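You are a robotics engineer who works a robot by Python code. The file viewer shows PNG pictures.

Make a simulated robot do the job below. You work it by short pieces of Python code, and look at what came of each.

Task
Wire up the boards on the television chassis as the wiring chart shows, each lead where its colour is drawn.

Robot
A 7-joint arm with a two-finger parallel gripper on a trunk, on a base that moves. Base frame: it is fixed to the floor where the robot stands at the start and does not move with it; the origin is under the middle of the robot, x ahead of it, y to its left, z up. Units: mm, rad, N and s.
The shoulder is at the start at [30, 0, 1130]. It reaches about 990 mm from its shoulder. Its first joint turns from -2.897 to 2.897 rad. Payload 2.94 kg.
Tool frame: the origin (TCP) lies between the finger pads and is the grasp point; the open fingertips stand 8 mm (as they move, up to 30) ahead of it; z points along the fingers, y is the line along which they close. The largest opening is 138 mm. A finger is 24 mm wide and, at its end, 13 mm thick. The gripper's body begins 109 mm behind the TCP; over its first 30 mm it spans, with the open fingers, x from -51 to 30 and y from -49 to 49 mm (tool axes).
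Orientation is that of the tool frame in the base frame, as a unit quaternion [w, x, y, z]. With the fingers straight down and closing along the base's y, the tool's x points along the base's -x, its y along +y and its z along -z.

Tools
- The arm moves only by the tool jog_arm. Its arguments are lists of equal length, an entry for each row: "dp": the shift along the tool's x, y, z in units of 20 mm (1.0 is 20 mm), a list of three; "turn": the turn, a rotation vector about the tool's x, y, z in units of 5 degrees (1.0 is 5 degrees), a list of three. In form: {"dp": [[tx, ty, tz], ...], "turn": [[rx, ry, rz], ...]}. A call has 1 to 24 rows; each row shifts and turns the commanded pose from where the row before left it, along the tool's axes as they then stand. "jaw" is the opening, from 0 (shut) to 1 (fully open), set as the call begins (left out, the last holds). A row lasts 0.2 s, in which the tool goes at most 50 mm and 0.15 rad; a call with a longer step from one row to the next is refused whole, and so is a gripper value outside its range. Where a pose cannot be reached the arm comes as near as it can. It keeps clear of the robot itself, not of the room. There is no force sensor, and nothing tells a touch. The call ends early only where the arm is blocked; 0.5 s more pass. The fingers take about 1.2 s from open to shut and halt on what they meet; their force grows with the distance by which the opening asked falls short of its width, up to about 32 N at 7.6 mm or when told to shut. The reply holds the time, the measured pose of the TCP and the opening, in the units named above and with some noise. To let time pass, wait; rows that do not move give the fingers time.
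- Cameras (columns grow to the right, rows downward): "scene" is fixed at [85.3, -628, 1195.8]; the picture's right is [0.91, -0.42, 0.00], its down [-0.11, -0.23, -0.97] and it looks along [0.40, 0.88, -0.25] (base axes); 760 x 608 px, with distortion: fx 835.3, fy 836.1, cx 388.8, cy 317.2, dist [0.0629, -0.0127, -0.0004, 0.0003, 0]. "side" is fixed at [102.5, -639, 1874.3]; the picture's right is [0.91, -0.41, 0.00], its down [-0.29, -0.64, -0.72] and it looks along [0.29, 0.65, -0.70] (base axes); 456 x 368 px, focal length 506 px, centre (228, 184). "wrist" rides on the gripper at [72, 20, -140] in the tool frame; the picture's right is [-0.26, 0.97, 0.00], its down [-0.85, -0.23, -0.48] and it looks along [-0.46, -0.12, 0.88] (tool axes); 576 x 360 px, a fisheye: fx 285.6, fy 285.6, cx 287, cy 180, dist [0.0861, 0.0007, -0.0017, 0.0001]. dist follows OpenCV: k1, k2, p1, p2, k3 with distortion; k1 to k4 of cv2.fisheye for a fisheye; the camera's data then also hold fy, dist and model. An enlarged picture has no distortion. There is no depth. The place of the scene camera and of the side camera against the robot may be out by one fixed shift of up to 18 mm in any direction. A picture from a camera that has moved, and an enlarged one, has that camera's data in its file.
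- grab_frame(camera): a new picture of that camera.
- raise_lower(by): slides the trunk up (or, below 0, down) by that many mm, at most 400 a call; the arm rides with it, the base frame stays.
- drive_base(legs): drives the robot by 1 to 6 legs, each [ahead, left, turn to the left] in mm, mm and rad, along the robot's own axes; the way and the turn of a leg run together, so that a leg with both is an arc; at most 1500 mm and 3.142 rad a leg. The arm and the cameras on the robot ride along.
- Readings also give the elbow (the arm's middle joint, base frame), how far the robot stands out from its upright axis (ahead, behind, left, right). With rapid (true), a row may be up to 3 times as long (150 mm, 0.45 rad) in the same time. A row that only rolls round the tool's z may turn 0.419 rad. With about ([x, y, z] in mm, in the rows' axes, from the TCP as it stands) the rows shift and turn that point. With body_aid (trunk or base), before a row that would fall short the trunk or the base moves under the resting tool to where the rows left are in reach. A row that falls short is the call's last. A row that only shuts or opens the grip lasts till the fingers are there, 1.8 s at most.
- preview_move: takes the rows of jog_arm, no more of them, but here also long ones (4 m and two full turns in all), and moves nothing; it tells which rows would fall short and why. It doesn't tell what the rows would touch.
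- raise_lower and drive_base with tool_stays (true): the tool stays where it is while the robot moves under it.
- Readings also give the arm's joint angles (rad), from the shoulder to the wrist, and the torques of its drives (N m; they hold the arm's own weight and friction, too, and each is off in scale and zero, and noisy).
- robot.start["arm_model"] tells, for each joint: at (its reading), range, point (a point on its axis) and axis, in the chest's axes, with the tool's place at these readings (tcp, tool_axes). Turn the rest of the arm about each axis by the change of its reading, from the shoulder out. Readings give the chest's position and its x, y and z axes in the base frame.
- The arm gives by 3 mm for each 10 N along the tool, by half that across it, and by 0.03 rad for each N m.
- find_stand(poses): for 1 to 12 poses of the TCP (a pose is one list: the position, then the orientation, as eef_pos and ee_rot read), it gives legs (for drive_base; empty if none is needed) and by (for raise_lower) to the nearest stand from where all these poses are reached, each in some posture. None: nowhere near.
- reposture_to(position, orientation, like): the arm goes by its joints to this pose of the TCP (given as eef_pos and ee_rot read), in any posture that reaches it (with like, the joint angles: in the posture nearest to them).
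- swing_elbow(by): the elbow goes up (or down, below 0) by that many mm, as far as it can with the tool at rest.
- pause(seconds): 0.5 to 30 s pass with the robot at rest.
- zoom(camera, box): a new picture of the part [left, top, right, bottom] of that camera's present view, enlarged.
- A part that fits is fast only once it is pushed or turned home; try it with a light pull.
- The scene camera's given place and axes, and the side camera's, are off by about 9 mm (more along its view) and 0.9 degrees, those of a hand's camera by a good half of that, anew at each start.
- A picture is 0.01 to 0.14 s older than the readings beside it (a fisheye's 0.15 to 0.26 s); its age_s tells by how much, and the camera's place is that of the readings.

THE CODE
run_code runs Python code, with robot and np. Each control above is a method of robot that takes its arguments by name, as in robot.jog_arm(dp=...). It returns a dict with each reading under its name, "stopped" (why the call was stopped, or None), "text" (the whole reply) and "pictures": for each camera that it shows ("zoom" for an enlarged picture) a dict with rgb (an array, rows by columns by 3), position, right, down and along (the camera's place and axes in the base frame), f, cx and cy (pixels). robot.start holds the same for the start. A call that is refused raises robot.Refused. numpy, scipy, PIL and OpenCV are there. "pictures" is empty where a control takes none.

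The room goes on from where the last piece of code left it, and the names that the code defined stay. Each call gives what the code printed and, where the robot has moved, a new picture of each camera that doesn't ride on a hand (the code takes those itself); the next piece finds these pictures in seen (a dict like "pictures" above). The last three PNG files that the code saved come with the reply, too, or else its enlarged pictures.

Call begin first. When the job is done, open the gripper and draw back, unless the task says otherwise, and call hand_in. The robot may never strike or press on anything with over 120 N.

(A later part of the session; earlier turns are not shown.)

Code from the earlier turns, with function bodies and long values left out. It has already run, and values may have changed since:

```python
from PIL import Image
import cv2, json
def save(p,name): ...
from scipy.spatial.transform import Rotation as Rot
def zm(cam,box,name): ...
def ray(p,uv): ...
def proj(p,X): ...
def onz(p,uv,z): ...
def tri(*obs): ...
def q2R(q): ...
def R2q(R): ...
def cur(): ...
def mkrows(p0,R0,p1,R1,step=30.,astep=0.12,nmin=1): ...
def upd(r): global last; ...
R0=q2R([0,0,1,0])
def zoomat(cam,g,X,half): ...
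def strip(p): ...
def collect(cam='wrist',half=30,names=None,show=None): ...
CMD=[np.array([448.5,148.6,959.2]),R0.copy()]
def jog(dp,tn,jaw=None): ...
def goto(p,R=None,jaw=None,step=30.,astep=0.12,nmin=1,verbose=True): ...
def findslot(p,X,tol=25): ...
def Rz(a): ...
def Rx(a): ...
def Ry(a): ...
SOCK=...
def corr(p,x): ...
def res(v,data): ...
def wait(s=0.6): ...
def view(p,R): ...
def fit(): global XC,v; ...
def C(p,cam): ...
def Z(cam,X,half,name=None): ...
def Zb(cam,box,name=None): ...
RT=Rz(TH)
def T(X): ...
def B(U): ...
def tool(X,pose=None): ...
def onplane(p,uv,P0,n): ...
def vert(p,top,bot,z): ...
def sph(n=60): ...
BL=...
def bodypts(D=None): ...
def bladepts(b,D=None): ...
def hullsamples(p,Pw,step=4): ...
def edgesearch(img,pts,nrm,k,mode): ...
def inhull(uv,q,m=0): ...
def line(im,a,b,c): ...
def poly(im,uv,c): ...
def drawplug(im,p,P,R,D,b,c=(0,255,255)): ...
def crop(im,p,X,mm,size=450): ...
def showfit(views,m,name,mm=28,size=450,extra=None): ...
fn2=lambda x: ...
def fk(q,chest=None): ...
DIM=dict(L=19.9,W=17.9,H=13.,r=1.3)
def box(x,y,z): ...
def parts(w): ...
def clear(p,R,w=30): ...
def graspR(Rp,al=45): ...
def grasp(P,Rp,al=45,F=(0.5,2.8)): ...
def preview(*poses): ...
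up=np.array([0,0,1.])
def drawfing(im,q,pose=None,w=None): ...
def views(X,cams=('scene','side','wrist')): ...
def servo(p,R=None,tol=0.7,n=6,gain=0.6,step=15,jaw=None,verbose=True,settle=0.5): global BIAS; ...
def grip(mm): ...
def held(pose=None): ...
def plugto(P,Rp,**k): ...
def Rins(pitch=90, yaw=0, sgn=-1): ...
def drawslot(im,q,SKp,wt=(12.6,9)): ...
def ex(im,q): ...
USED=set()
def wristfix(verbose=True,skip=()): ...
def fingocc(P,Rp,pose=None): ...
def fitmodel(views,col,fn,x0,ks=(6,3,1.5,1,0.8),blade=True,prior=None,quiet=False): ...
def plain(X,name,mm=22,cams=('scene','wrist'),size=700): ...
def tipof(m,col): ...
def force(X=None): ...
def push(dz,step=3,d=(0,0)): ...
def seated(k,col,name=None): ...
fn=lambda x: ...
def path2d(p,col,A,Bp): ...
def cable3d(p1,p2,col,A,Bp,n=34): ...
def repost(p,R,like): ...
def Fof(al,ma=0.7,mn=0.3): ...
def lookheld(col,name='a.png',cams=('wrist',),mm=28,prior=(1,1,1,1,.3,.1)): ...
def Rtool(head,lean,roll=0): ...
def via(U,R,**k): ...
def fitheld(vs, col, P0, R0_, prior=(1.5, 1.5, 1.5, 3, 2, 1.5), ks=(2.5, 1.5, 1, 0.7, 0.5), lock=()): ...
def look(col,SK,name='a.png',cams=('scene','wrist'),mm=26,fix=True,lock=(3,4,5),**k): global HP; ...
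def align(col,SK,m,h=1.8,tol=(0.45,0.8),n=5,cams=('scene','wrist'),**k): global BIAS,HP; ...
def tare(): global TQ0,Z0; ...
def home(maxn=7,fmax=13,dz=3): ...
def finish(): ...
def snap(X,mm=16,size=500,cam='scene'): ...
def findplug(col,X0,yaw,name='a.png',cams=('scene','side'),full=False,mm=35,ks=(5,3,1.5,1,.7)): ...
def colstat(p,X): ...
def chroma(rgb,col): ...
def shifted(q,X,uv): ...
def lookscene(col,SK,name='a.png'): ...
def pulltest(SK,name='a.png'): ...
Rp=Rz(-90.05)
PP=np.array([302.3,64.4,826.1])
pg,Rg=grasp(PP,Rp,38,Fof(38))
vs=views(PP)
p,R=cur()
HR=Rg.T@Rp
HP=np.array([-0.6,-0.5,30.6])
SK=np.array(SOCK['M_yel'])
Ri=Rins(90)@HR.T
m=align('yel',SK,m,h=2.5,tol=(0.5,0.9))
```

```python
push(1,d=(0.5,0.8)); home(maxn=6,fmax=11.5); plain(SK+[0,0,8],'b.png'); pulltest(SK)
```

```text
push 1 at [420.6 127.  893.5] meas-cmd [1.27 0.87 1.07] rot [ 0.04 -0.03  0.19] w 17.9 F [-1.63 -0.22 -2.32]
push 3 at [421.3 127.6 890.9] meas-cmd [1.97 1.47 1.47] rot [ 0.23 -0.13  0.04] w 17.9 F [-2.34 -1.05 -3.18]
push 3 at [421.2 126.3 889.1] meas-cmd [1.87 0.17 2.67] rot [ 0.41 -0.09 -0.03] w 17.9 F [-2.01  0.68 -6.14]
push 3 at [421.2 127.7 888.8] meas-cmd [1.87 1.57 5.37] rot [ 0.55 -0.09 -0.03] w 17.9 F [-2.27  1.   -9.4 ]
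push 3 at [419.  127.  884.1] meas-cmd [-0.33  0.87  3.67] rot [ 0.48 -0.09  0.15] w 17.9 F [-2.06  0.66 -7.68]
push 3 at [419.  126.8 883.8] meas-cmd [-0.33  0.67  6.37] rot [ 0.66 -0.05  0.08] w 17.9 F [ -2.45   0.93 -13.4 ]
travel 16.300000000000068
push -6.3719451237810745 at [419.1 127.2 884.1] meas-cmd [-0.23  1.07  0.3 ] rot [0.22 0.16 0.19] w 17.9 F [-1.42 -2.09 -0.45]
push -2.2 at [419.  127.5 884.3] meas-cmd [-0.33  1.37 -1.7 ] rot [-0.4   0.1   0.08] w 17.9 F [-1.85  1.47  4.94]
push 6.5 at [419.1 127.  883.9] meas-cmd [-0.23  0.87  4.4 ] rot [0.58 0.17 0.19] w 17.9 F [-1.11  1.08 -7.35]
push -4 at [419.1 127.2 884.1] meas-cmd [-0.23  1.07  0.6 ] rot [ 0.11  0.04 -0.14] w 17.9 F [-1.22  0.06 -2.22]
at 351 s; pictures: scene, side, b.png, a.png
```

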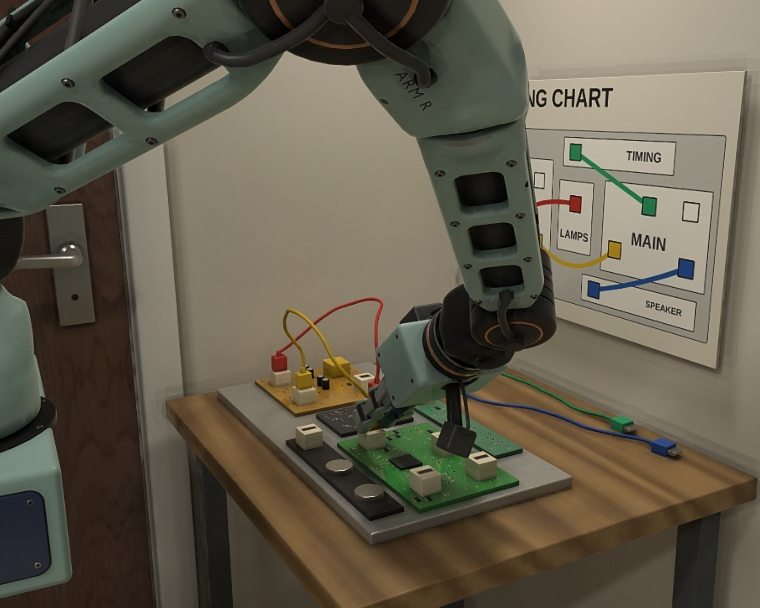

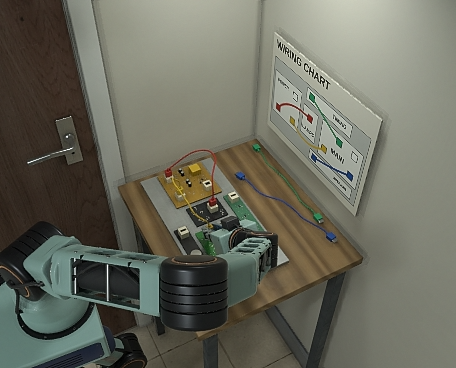

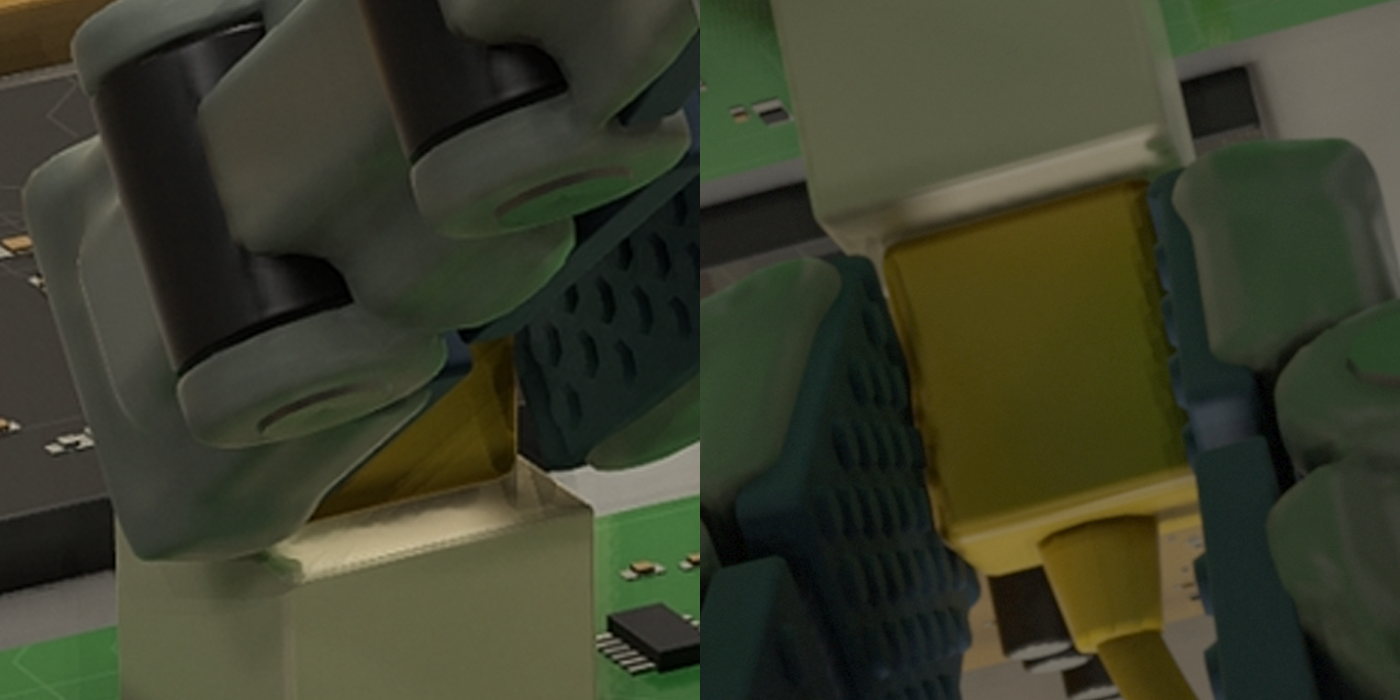

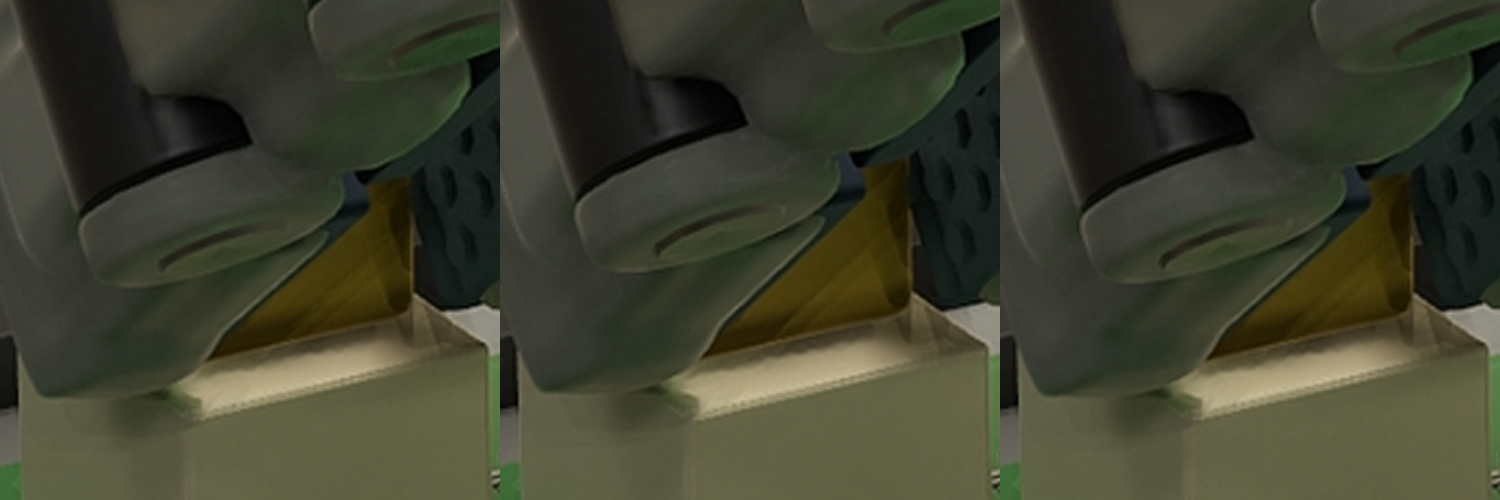

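```python
grip(28); goto(CMD[0]-CMD[1][:,2]*40+[0,0,8],step=12); goto(B([460,20,1020]),Rtool(90,15,180)); goto(B([490,120,1110]),RT@R0); goto([470,200,1130],RT@R0); wait()
seated('M_yel','yel'); seated('P_yel','yel')
PL={}
PL['bn']=findplug('blue',B([711,-25,826]),-77,None); PL['bf']=findplug('blue',B([614,290,826]),105,'a.png')
PL['gn']=findplug('green',B([723,49,826]),-85,None); PL['gf']=findplug('green',B([721,378,826]),90,'b.png')
sA=Zb('scene',[400,300,720,556]); sB=Zb('side',[150,130,370,306],'c.png')
cg=cable3d(sA,sB,'green',PL['gn'][0]-18*PL['gn'][1][:,0],PL['gf'][0]-18*PL['gf'][1][:,0],n=16); print(T(cg).round(0))
cb=cable3d(sA,sB,'blue',PL['bn'][0]-18*PL['bn'][1][:,0],PL['bf'][0]-18*PL['bf'][1][:,0],n=16); print(T(cb).round(0))
```

```text
grip 28.0 [418.8 126.9 883.7]
at [422.8  93.7 916.6] err [ 1.3  -0.99  0.47] rot err deg [0.11 0.12 0.08] w 28.0 t 353.8 q [ 1.09  1.03  1.02  2.05  0.04  0.74 -1.92]
at [ 458.3   54.2 1021.4] err [0.77 2.6  1.4 ] rot err deg [-0.13  0.19  0.17] w 28.0 t 355.6 q [ 0.82  0.44  0.96  1.93 -0.12  0.95 -1.48]
at [ 481.4  154.4 1111.7] err [0.82 0.97 1.7 ] rot err deg [-0.23 -0.01 -0.05] w 28.0 t 358.8 q [ 0.15  0.34  0.61  1.62 -0.21  1.25  0.43]
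at [ 472.1  201.2 1128.5] err [ 2.1  1.2 -1.5] rot err deg [-0.23 -0.01  0.07] w 28.0 t 359.7 q [ 0.06  0.35  0.63  1.55 -0.22  1.31  0.53]
fit [ 0.12  0.24 -0.31] n [101, 40] med 0.101
fit [ 0.09  0.13 -0.02] n [78, 30] med 0.072
fit [713.66  26.73 825.8  -77.33] n [95, 37] med 0.086
table frame [713.81 -22.43 825.8 ] yaw -81.27427501196841
fit [593.85 332.43 825.75 108.02] n [70, 40] med 0.1
table frame [615.31 290.79 825.75] yaw 104.07833177374576
fit [717.46  98.75 825.84 -87.22] n [89, 36] med 0.146
table frame [722.55  49.16 825.84] yaw -91.1630090702638
fit [693.93 427.09 825.9   91.2 ] n [72, 38] med 0.115
table frame [721.66 378.34 825.9 ] yaw 87.25634741057492
len 289.7645334187313
[[722.  69. 826.]
 [721.  88. 825.]
 [719. 107. 823.]
 [718. 127. 822.]
 [721. 146. 822.]
 [723. 165. 822.]
 [725. 184. 822.]
 [726. 203. 822.]
 [727. 223. 822.]
 [725. 242. 822.]
 [723. 261. 822.]
 [720. 280. 822.]
 [717. 299. 821.]
 [718. 318. 823.]
 [722. 337. 824.]
 [720. 356. 827.]]
len 292.2424070640062
[[711.  -2. 826.]
 [706.  17. 825.]
 [700.  36. 823.]
 [694.  54. 822.]
 [687.  72. 822.]
 [685.  92. 822.]
 [682. 111. 822.]
 [679. 130. 822.]
 [673. 149. 822.]
 [663. 165. 822.]
 [650. 179. 822.]
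 [639. 195. 822.]
 [632. 213. 822.]
 [629. 233. 823.]
 [625. 252. 825.]
 [620. 271. 826.]]
at 360 s; pictures: scene, side, a.png, b.png, c.png
```

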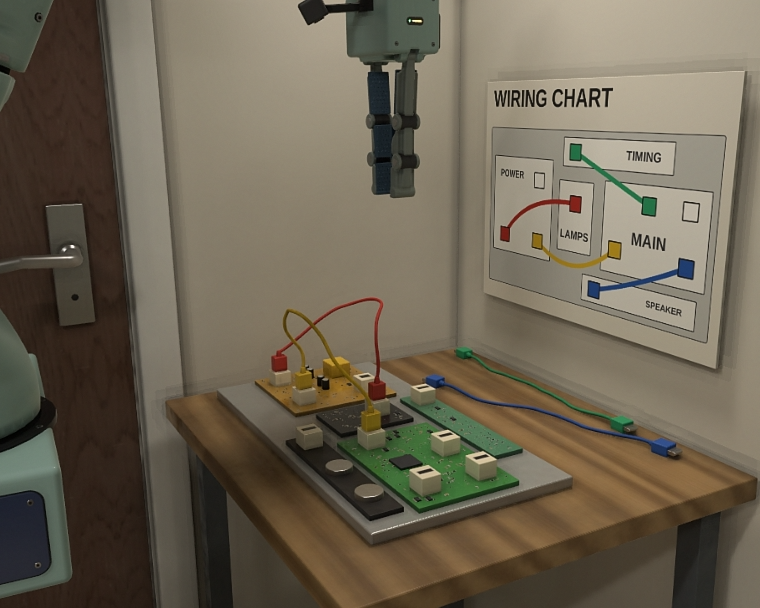

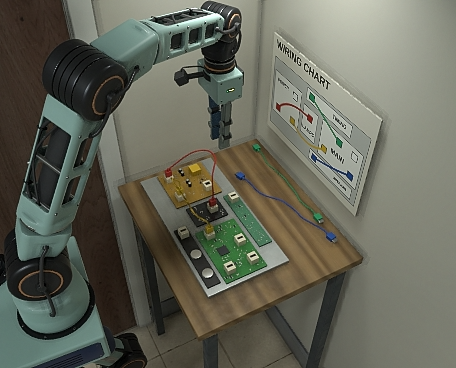

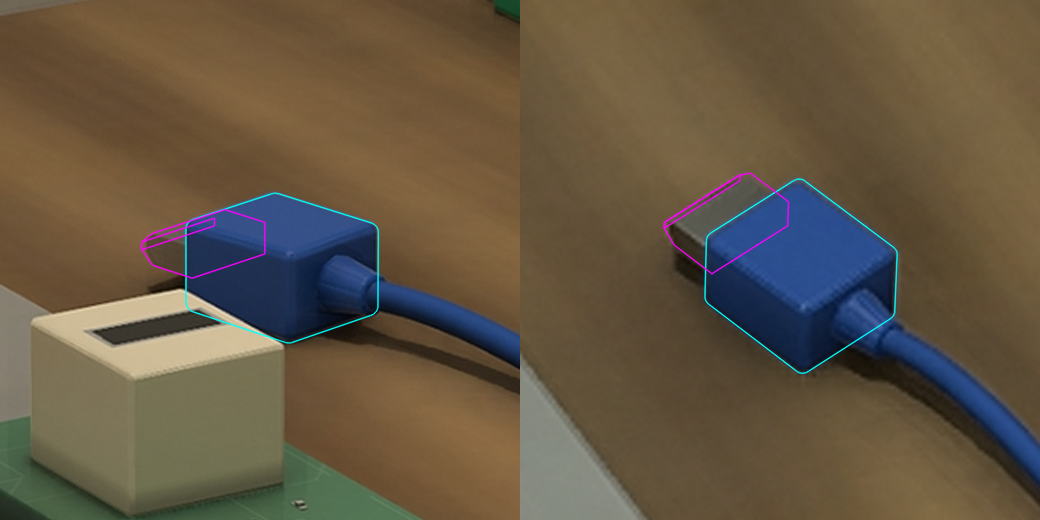

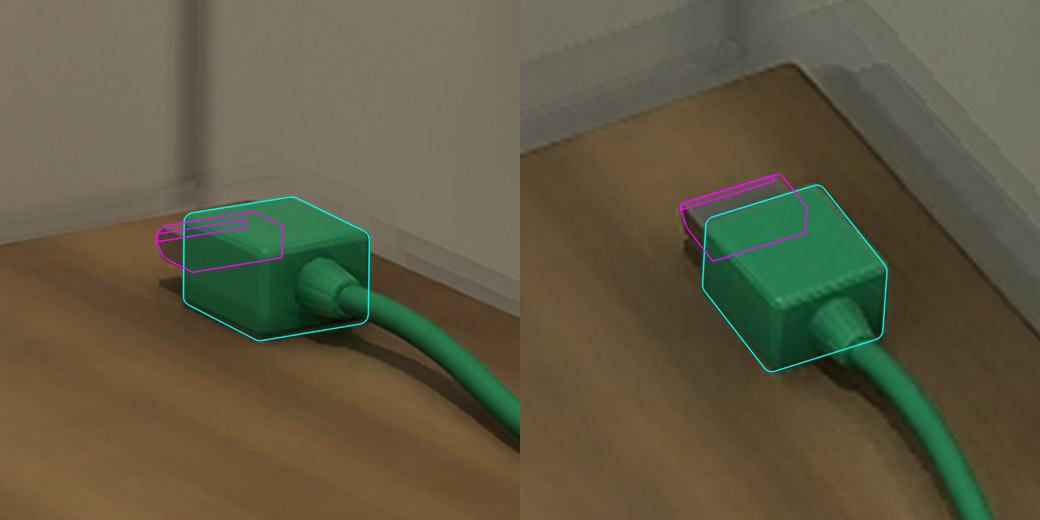

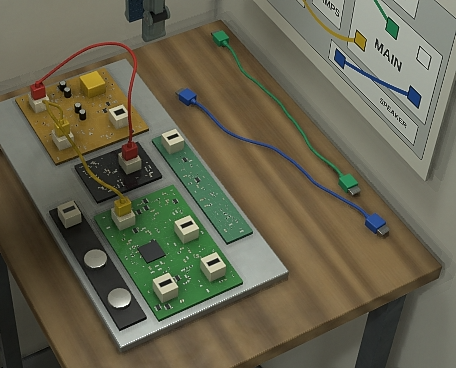

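```python
PP,Rp=PL['bf']; PP=PP.copy(); PP[2]=826
pg,Rg=grasp(PP,Rp,45,Fof(45)); print(clear(pg,Rg))
preview((B([560,200,1080]),Rtool(100,10,0)),(pg+[0,0,100],Rg),(pg,Rg))
goto(B([560,200,1080]),Rtool(100,10,0),jaw=28/138); goto(pg+[0,0,100],Rg); goto(pg+[0,0,40],Rg); BIAS=cur()[0]-CMD[0]; servo(pg+[0,0,14],Rg,tol=1.2,n=2,step=8)
vs=views(PP)
showfit(vs,(PP,Rp,DIM,BL['blue']),'a.png',mm=40,size=520,extra=drawfing)
```

```text
{'tip': (103, 138, 0), 'kn': (82, 154, 19), 'body': (42, 216, 71), 'cam': (70, 181, 152), 'wrist': (37, 269, 140), 'drum': (18, 296, 157)}
every row is in reach
at [ 546.6  237.8 1077.8] err [ 1.69 -0.25 -2.2 ] rot err deg [-0.3   0.16 -0.31] w 28.0 t 363.0 q [-0.12  0.57  0.36  1.32 -0.02  1.25  1.76]
at [602.8 314.9 948.7] err [ 2.64  1.87 -0.8 ] rot err deg [-0.09  0.4   0.12] w 28.0 t 364.7 q [0.07 1.11 0.58 1.05 0.29 1.15 1.36]
at [600.8 315.1 887.2] err [ 0.64  2.07 -2.3 ] rot err deg [-0.09  0.4   0.12] w 28.0 t 365.6 q [0.06 1.2  0.56 1.05 0.29 1.08 1.3 ]
servo 1 at [599.3 313.5 864. ] err [-0.86  0.47  0.5 ] rot [-0.07  0.25  0.06] bias [ 0.64  2.07 -2.3 ] w 28.0 tq [  0.54 -14.96   3.96  -6.88   0.79   0.25   0.08]
at 367 s; pictures: scene, side, a.png
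```

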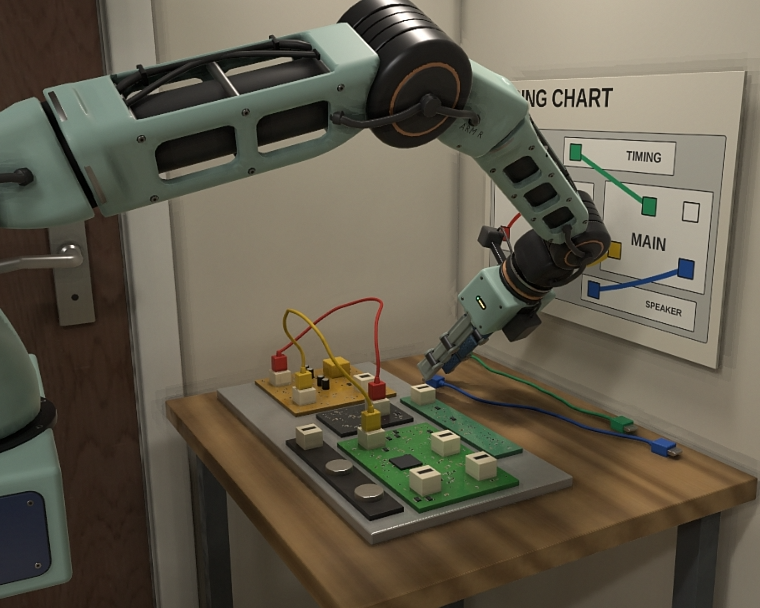

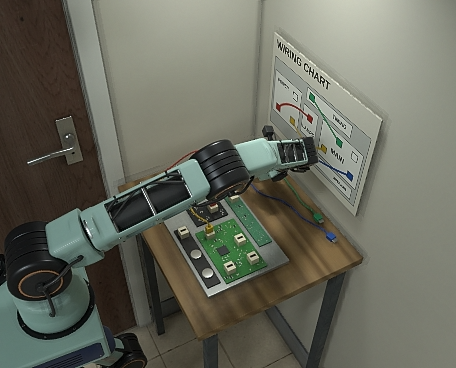

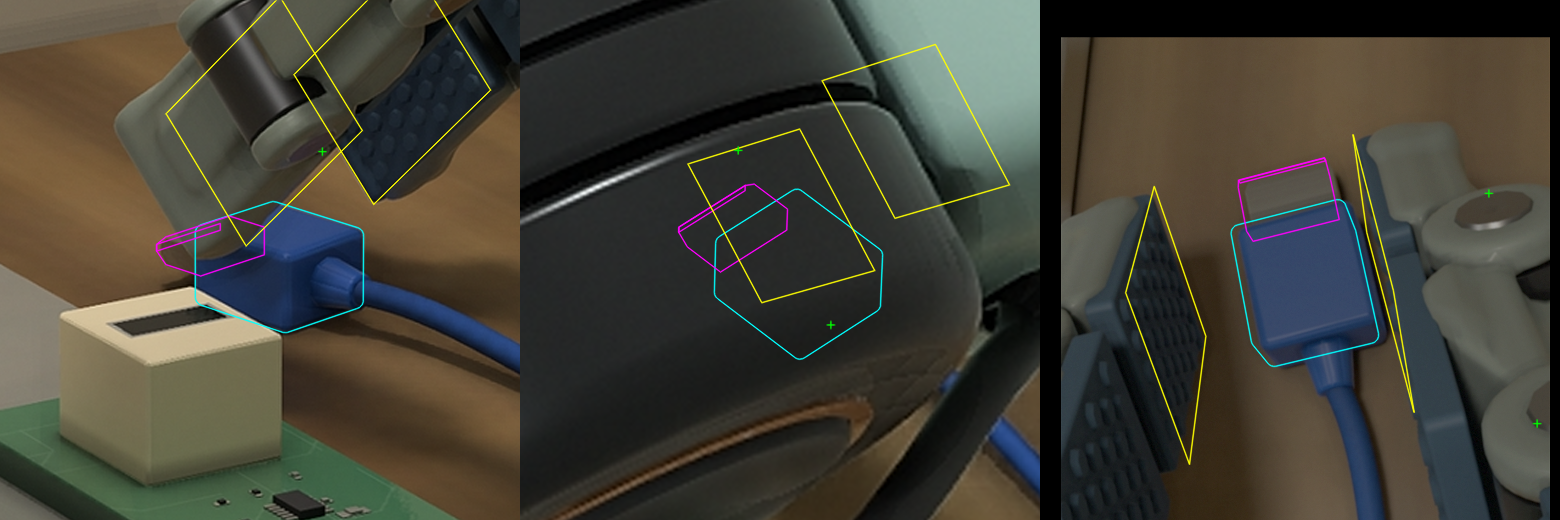

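```python
servo(pg+1.5*Rg[:,1]+0.3*up,Rg,tol=0.9,n=3,step=4)
vs=views(PP,('scene','wrist')); showfit(vs,(PP,Rp,DIM,BL['blue']),'b.png',mm=32,size=520,extra=drawfing)
grip(22); grip(0)
p,R=cur(); HP=(PP-p)@R; HR=Rg.T@Rp; HP[1]=-0.5; print(HP)
goto(CMD[0]+[0,-3,20],step=8); via([615,265,890],Rtool(102,38)); wait(1)
m=lookheld('blue',cams=('scene','wrist'),prior=(2,2,2,3,2,2))
```

```text
servo 3 at [601.1 313.2 850.9] err [-0.48 -0.3   1.1 ] rot [-0.07  0.25  0.06] bias [ 0.3   1.25 -0.33] w 28.0 tq [  0.49 -14.78   3.95  -6.75   0.76   0.27   0.08]
grip 21.8 [601.1 313.3 850.9]
grip 18.2 [601.1 313.3 850.8]
[-3.1  -0.5  31.99]
at [602.8 309.9 870.4] err [ 1.72  0.75 -0.15] rot err deg [-0.07  0.25  0.06] w 18.2 t 374.6 q [0.08 1.24 0.59 1.04 0.26 1.07 1.29]
clear [ 31 164  67]
at [600.9 292.7 918.1] err [0.37 2.47 0.99] rot err deg [ 0.05  0.29 -0.03] w 18.2 t 375.6 q [0.07 1.06 0.54 1.16 0.24 1.05 1.39]
fit [ 0.59 -0.65  0.79  0.55  1.63 -0.07] n [17, 0, 40, 29] med 0.032
HP [-3.23 -0.12 30.88] rot [-0.07  0.55  1.63]
at 377 s; pictures: scene, side, b.png, a.png
```

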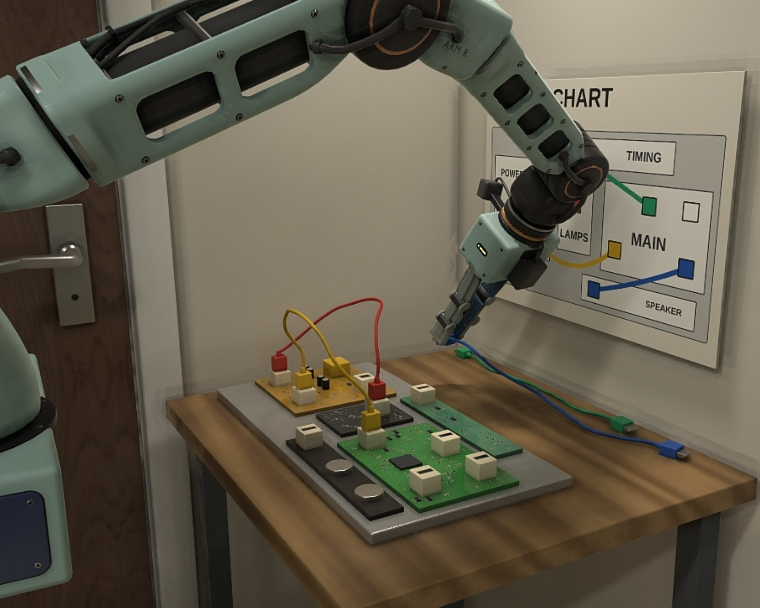

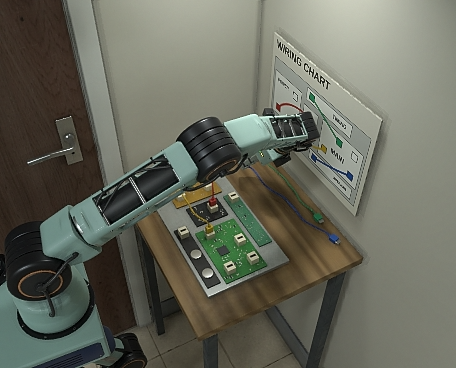

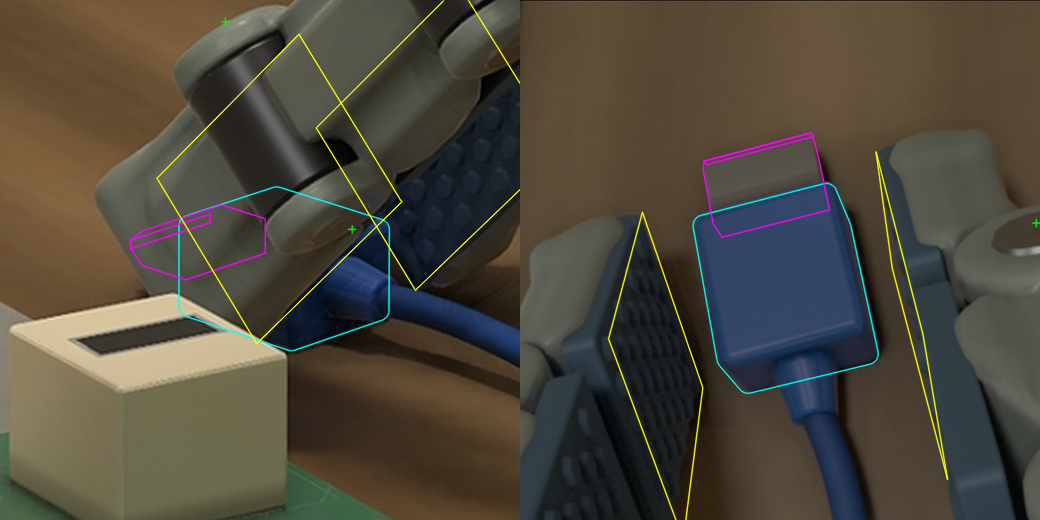

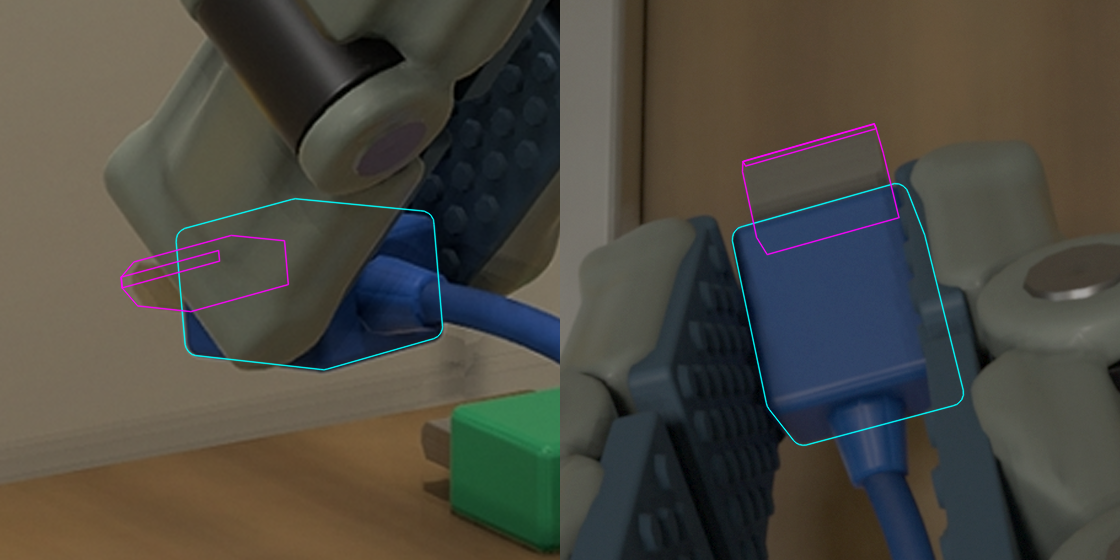

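```python
HP=np.array([-3.2,-0.2,31.0])
via([595,220,950],Rtool(105,28,-10)); via([535,145,985],Rtool(100,15,-45)); via([470,60,985],Rtool(95,10,-80)); wait(1)
m=lookheld('blue',cams=('scene','side','wrist'),prior=(2,2,2,3,2,2))
```

```text
clear [ 54 198 126]
at [581.7 249.5 980.7] err [-0.23  0.31  1.83] rot err deg [-0.18  0.25 -0.03] w 18.2 t 377.8 q [0.07 0.86 0.51 1.26 0.12 1.12 1.29]
clear [138 251 161]
at [ 524.4  176.6 1015.5] err [ 1.33  1.18 -0.07] rot err deg [-0.13  0.27 -0.15] w 18.2 t 379.7 q [ 0.22  0.58  0.6   1.6  -0.06  1.04  0.87]
clear [214 356 163]
at [ 463.2   85.8 1016.2] err [ 0.8  -1.32  0.54] rot err deg [-0.1   0.29  0.16] w 18.2 t 381.4 q [ 0.5   0.38  0.72  1.9  -0.09  0.95  0.25]
fit [-1.57 -0.09 -0.66  1.19  0.83  1.08] n [17, 30, 4, 2, 41, 29] med 0.039
HP [-1.65 -0.43 31.69] rot [1.08 1.19 0.83]
at 382 s; pictures: scene, side, a.png
```

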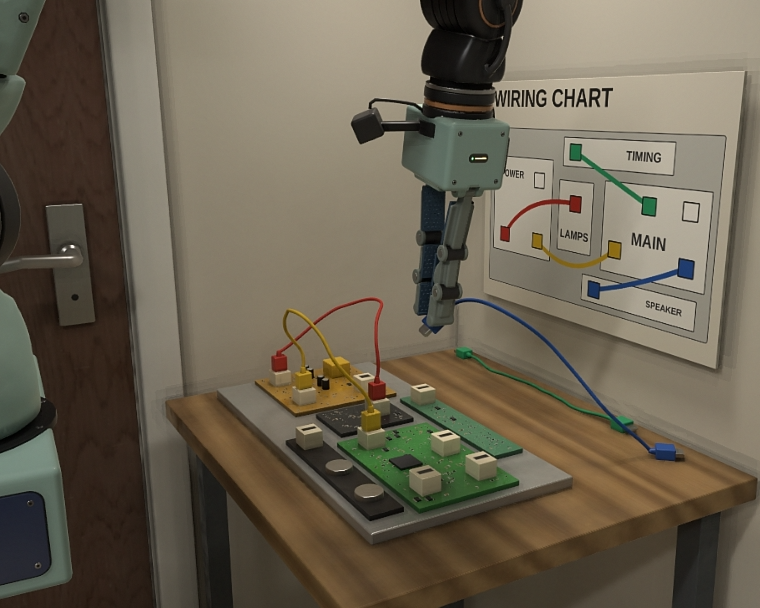

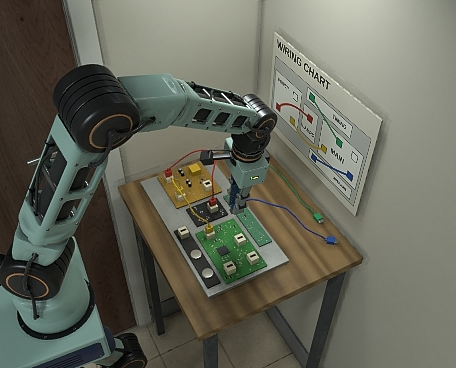

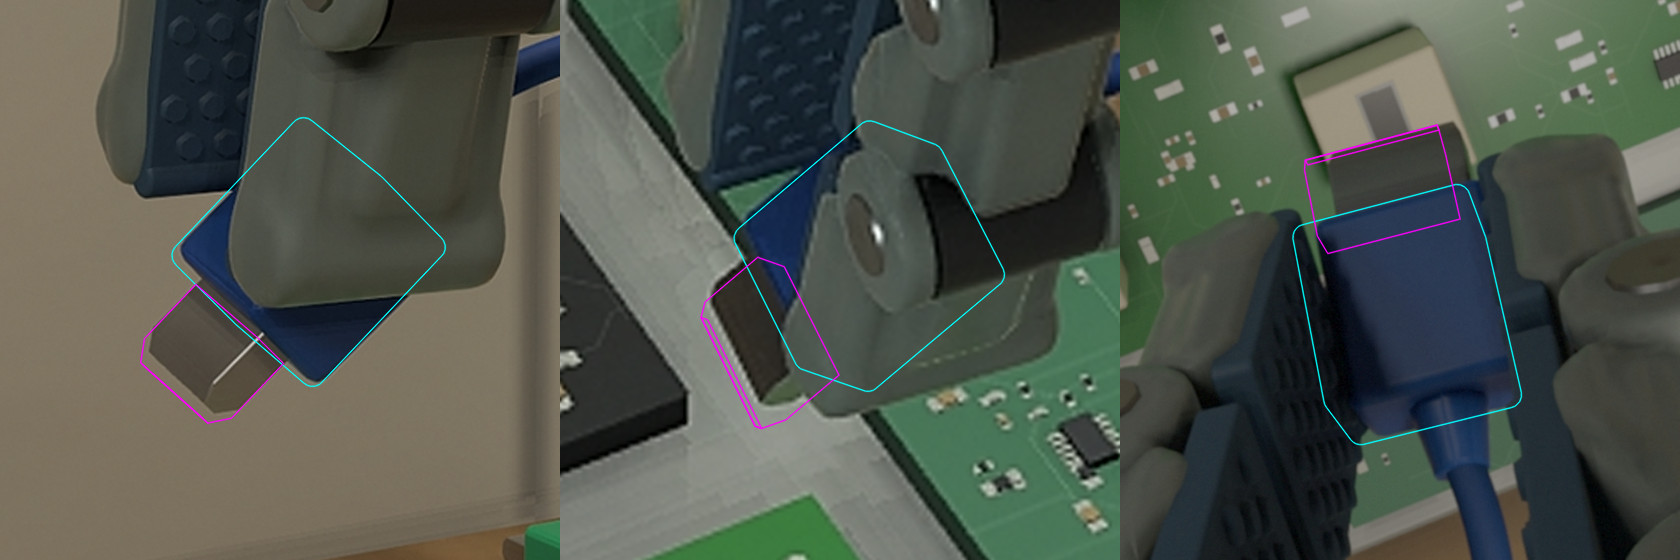

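```python
P_,R_=held(); vs=views(P_+R_[:,0]*4)
def chmap(p):
    f=cv2.GaussianBlur(p['rgb'].astype(np.float32),(0,0),1); s=f.sum(2)+12; return (f[...,2]-f[...,1])/s
ims=[]
for p in vs:
    x=chmap(p); im=cv2.applyColorMap((np.clip(x/0.4,0,1)*255).astype(np.uint8),cv2.COLORMAP_JET)[...,::-1]
    q=dict(p); q['cam']='x'; ims.append(crop(im,q,P_,28,500)[0])
Image.fromarray(np.hstack(ims)).save('b.png')
def chroma(rgb,col):
    f=rgb.astype(np.float32); r,g,b=f[...,0],f[...,1],f[...,2]; s=r+g+b+12
    if col=='red': x=((r-g)/s-0.26)/0.10
    elif col=='yel': x=((g-b)/s-0.215)/0.06
    elif col=='blue': x=((b-g)/s-0.15)/0.1
    else: x=((g-r)/s-0.15)/0.12
    return np.clip(x*.5+.5,0,1)
HP=np.array([-2.5,1.8,30.8])
m=lookheld('blue',cams=('scene','side','wrist'),prior=(2,2,2,3,2,2))
```

```text
fit [ 0.08 -0.   -0.09 -0.86  0.4  19.45] n [11, 45, 6, 10, 14, 24] med 0.071
HP [-2.58  1.78 30.89] rot [19.45 -0.86  0.4 ]
at 382 s; pictures: b.png, a.png
```

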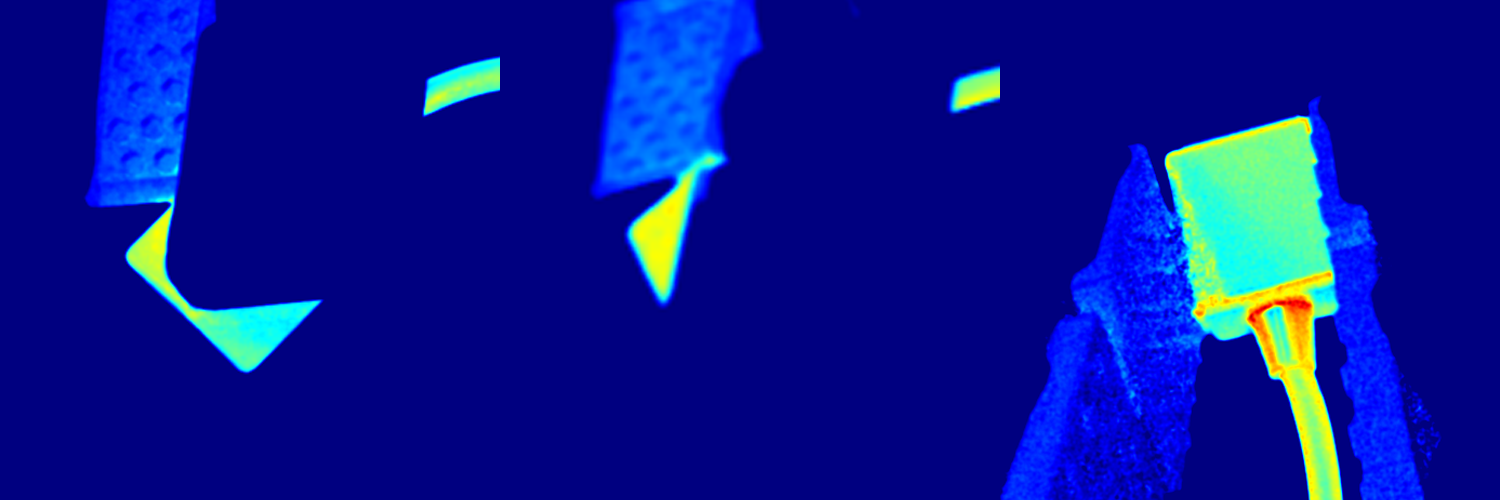

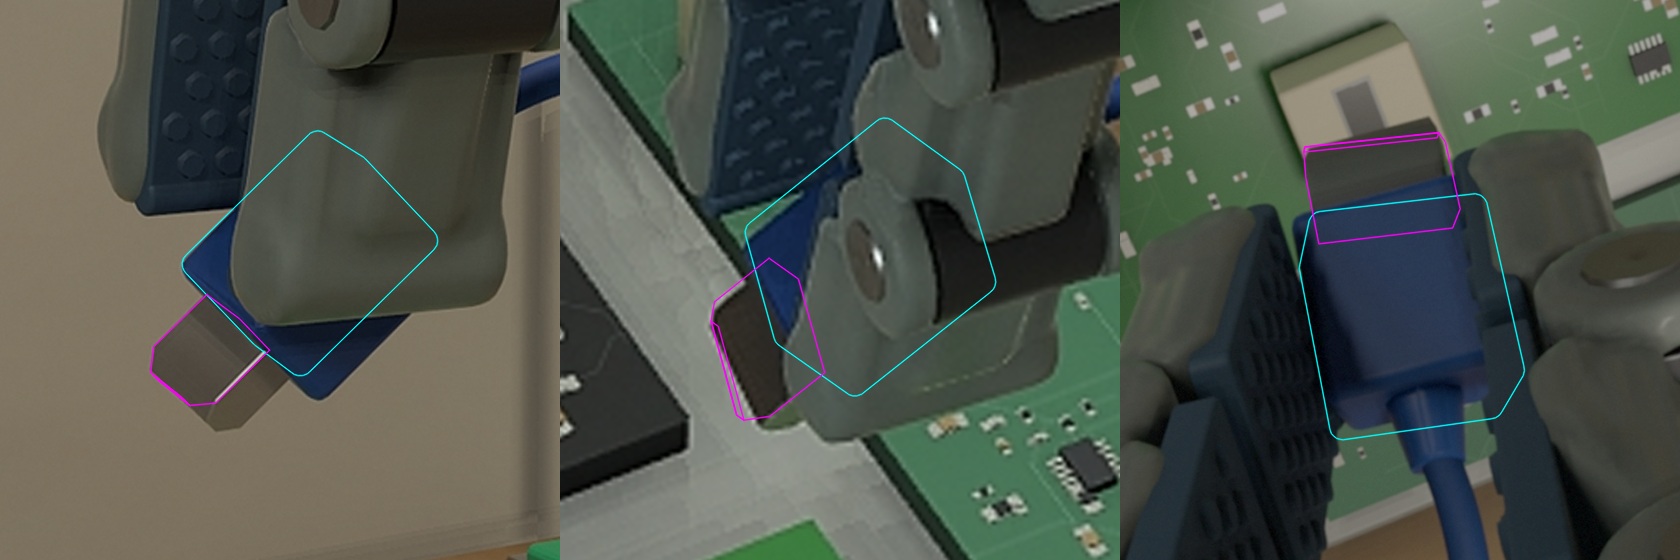

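```python
def chroma(rgb,col):
    f=cv2.GaussianBlur(rgb.astype(np.float32),(0,0),0.7); r,g,b=f[...,0],f[...,1],f[...,2]; s=r+g+b+12
    if col=='red': x=((r-g)/s-0.26)/0.10
    elif col=='yel': x=((g-b)/s-0.215)/0.06
    elif col=='blue': x=((b-g)/s-0.11)/0.1
    else: x=((g-r)/s-0.15)/0.12
    return np.clip(x*.5+.5,0,1)
def lookheld(col,name='a.png',cams=('wrist',),mm=28,prior=(2,2,2,3,1,1),lock=(4,5),fix=True):
    P_,R_=held(); xw=wristfix() if fix else np.zeros(6); vs=[corr(p,xw) if p['cam']=='wrist' else p for p in views(P_+R_[:,0]*4,cams)]
    m=fitheld(vs,col,P_,R_,prior=prior,lock=lock)
    showfit(vs,m,name,mm=mm,size=560); p,R=cur(); print('HP',(m[0]-p)@R,'rot',np.degrees(Rot.from_matrix(R_.T@m[1]).as_rotvec())); return m
m=lookheld('blue',cams=('scene','side','wrist'))
via([410,40,965],Rtool(95,15,-100)); via([360,50,935],Rtool(92,25,-120)); wait()
```

```text
wristfix [ 0.17  0.59  0.88 -0.29 -0.2  -0.03] [('M_blue', [0.02, -0.03]), ('M_empty', [-0.01, 0.04]), ('T_green', [-0.01, -0.01])]
fit [ 0.41 -0.6  -1.26  1.46  0.    0.  ] n [19, 39, 10, 13, 41, 56] med 0.063
HP [-2.96  1.01 31.92] rot [-0.    1.46  0.  ]
clear [270 380 140]
at [406.8  57.2 994.9] err [ 1.08 -0.6   0.72] rot err deg [0.03 0.12 0.22] w 18.2 t 383.7 q [ 0.81  0.32  0.88  2.11  0.02  0.85 -0.29]
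clear [319 374 104]
at [357.3  59.9 963.5] err [1.24 0.86 1.77] rot err deg [0.15 0.03 0.11] w 18.2 t 385.0 q [ 1.08  0.39  1.03  2.3   0.15  0.72 -0.82]
at 386 s; pictures: scene, side, a.png
```

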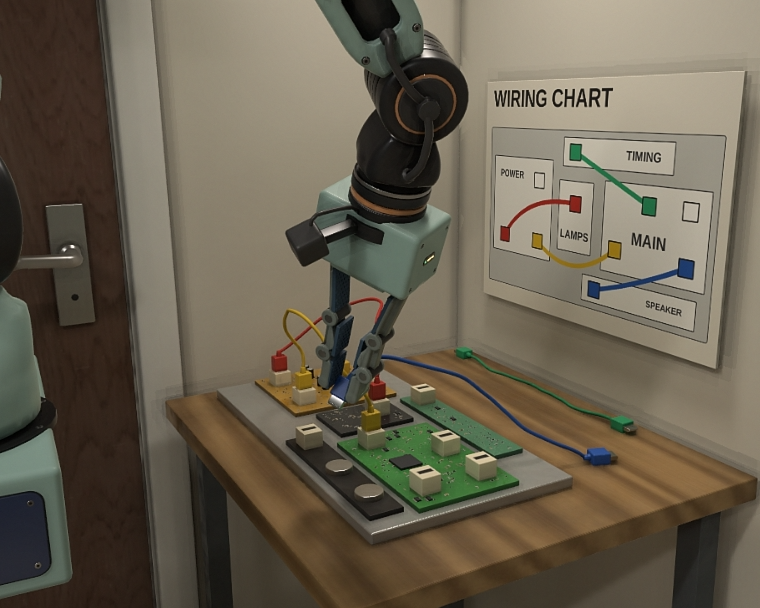

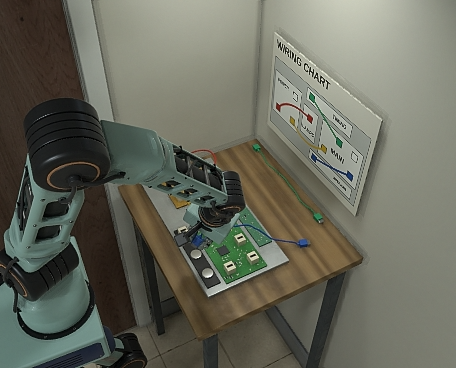

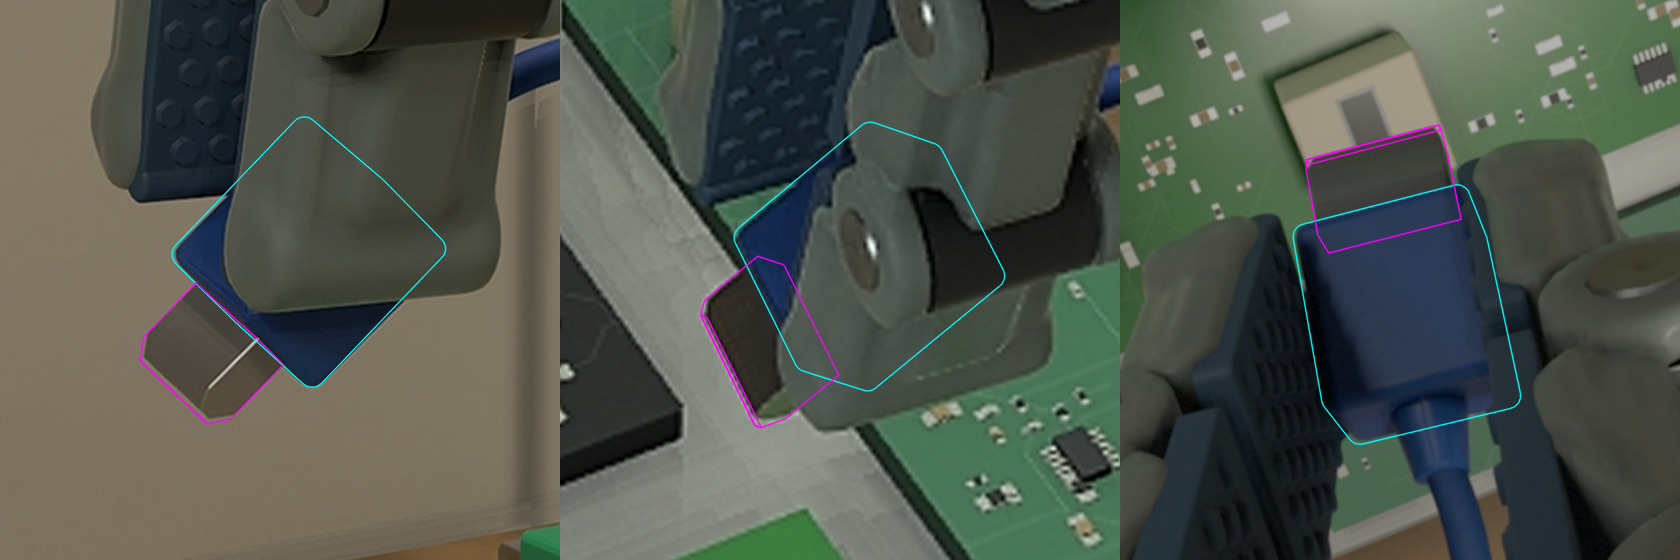

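```python
HP=np.array([-2.8,0.5,31.5]); HR=HR@Ry(1.0); SK=np.array(SOCK['S_blue']); Ri=Rins(90)@HR.T
via([365,100,910],Rtool(90,38,-160)); via([369,145,895],Ri,step=12); via(T(SK)+[0,0,19.5+10],Ri,step=8); wait(1)
m=look('blue',SK,cams=('scene','wrist'))
Zb('scene',[260,280,660,600],'b.png')
```

```text
clear [320 333  78]
at [358.8 102.8 932.8] err [ 0.54 -0.49 -0.3 ] rot err deg [ 0.19 -0.29  0.13] w 18.2 t 387.6 q [ 1.16  0.76  1.14  2.32 -0.04  0.58 -1.36]
clear [316 294  66]
at [360.5 147.3 914. ] err [ 0.21  1.06 -1.71] rot err deg [-0.2  -0.16  0.1 ] w 18.2 t 389.1 q [ 1.09  0.95  1.15  2.32 -0.18  0.48 -1.58]
clear [314 283  57]
at [361.5 158.2 905.2] err [ 0.7   0.05 -0.77] rot err deg [-0.2  -0.1  -0.05] w 18.2 t 389.9 q [ 1.04  0.96  1.12  2.32 -0.19  0.44 -1.57]
wristfix [ 0.99 -0.16 -0.09  0.27  0.05  0.1 ] [('M_green', [0.01, 0.01]), ('T_green', [-0.09, -0.0]), ('S_blue', [-0.0, 0.0]), ('P_empty', [0.08, -0.01])]
fit [-0.27 -1.52  0.27  0.    0.    0.  ] n [47, 37, 57, 45] med 0.079
tip-socket (u,w,z) [ 0.2  -1.72  9.62] axis [ 0. -0. -1.] width axis [ 1. -0.  0.]
HP [-1.91  0.88 30.27]
at 391 s; pictures: scene, side, a.png, b.png
```

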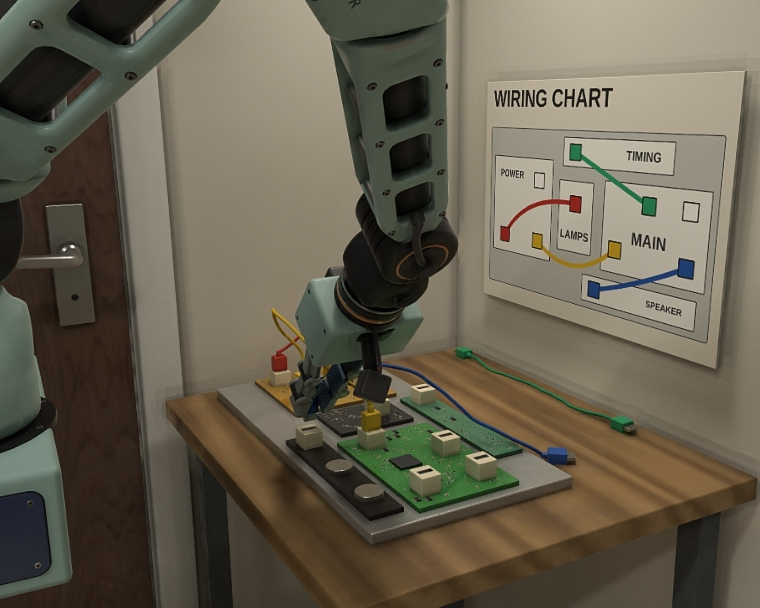

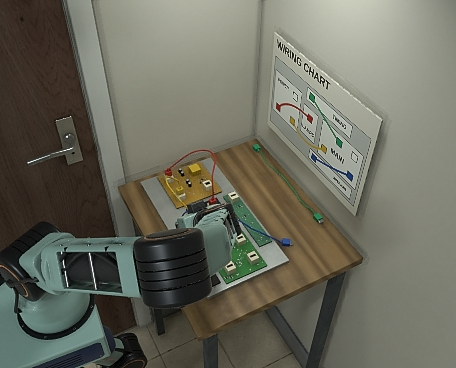

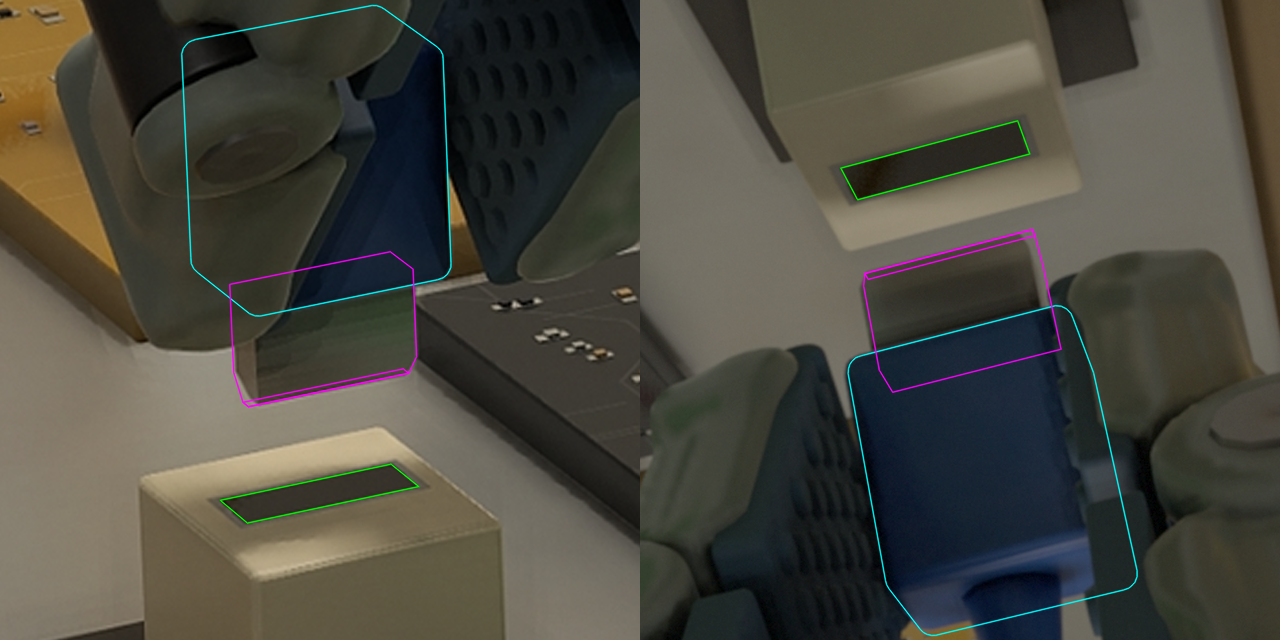

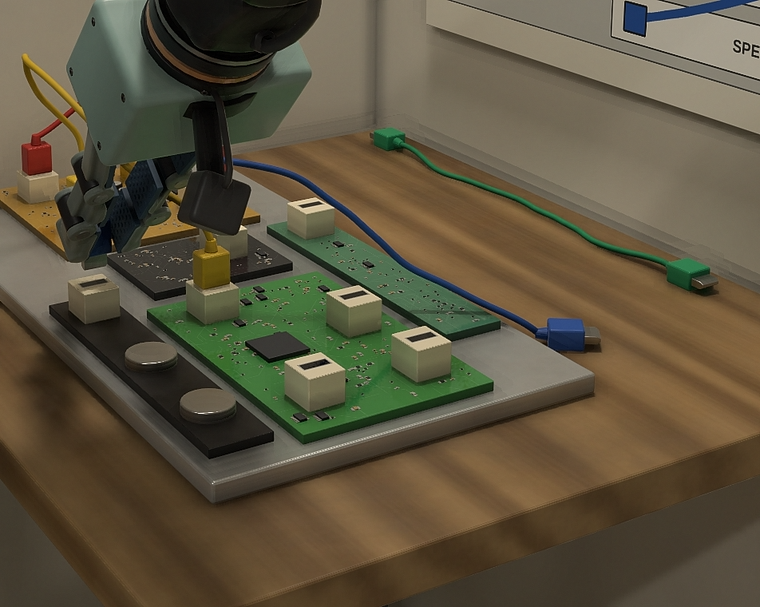

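```python
m=align('blue',SK,m,h=2.8,tol=(0.45,0.8),n=6)
USED.add('S_blue'); tare(); push(6.5); plain(SK+[0,0,8],'b.png')
```

```text
wristfix [-0.72  0.21 -1.08  0.14  0.11  0.07] [('M_green', [0.01, 0.02]), ('T_green', [-0.09, -0.04]), ('S_blue', [-0.01, -0.0]), ('P_empty', [0.1, 0.02])]
fit [0.52 0.91 0.68 0.   0.   0.  ] n [47, 35, 60, 45] med 0.099
tip-socket (u,w,z) [-0.38  1.23  3.3 ] axis [ 0. -0. -1.] width axis [ 1. -0.  0.]
HP [-3.    0.3  30.38]
wristfix [-0.58  0.12  0.06  0.26  0.09  0.24] [('M_green', [0.01, 0.02]), ('T_green', [-0.1, -0.04]), ('S_blue', [-0.01, -0.0]), ('P_empty', [0.1, 0.02])]
fit [-0.28 -0.91 -0.93  0.    0.    0.  ] n [47, 38, 58, 31] med 0.11
tip-socket (u,w,z) [ 0.25 -0.03  3.67] axis [ 0. -0. -1.] width axis [ 1. -0.  0.]
HP [-1.72  0.65 30.43]
aligned
tare at [361.  159.8 899.7] meas-cmd [0.24 0.67 0.85]
push 6.5 at [360.8 159.1 894.6] meas-cmd [ 0.04 -0.03  2.25] rot [ 0.06 -0.04  0.06] w 18.2 F [-0.07 -0.09 -2.15]
at 397 s; pictures: scene, side, a.png, b.png
```

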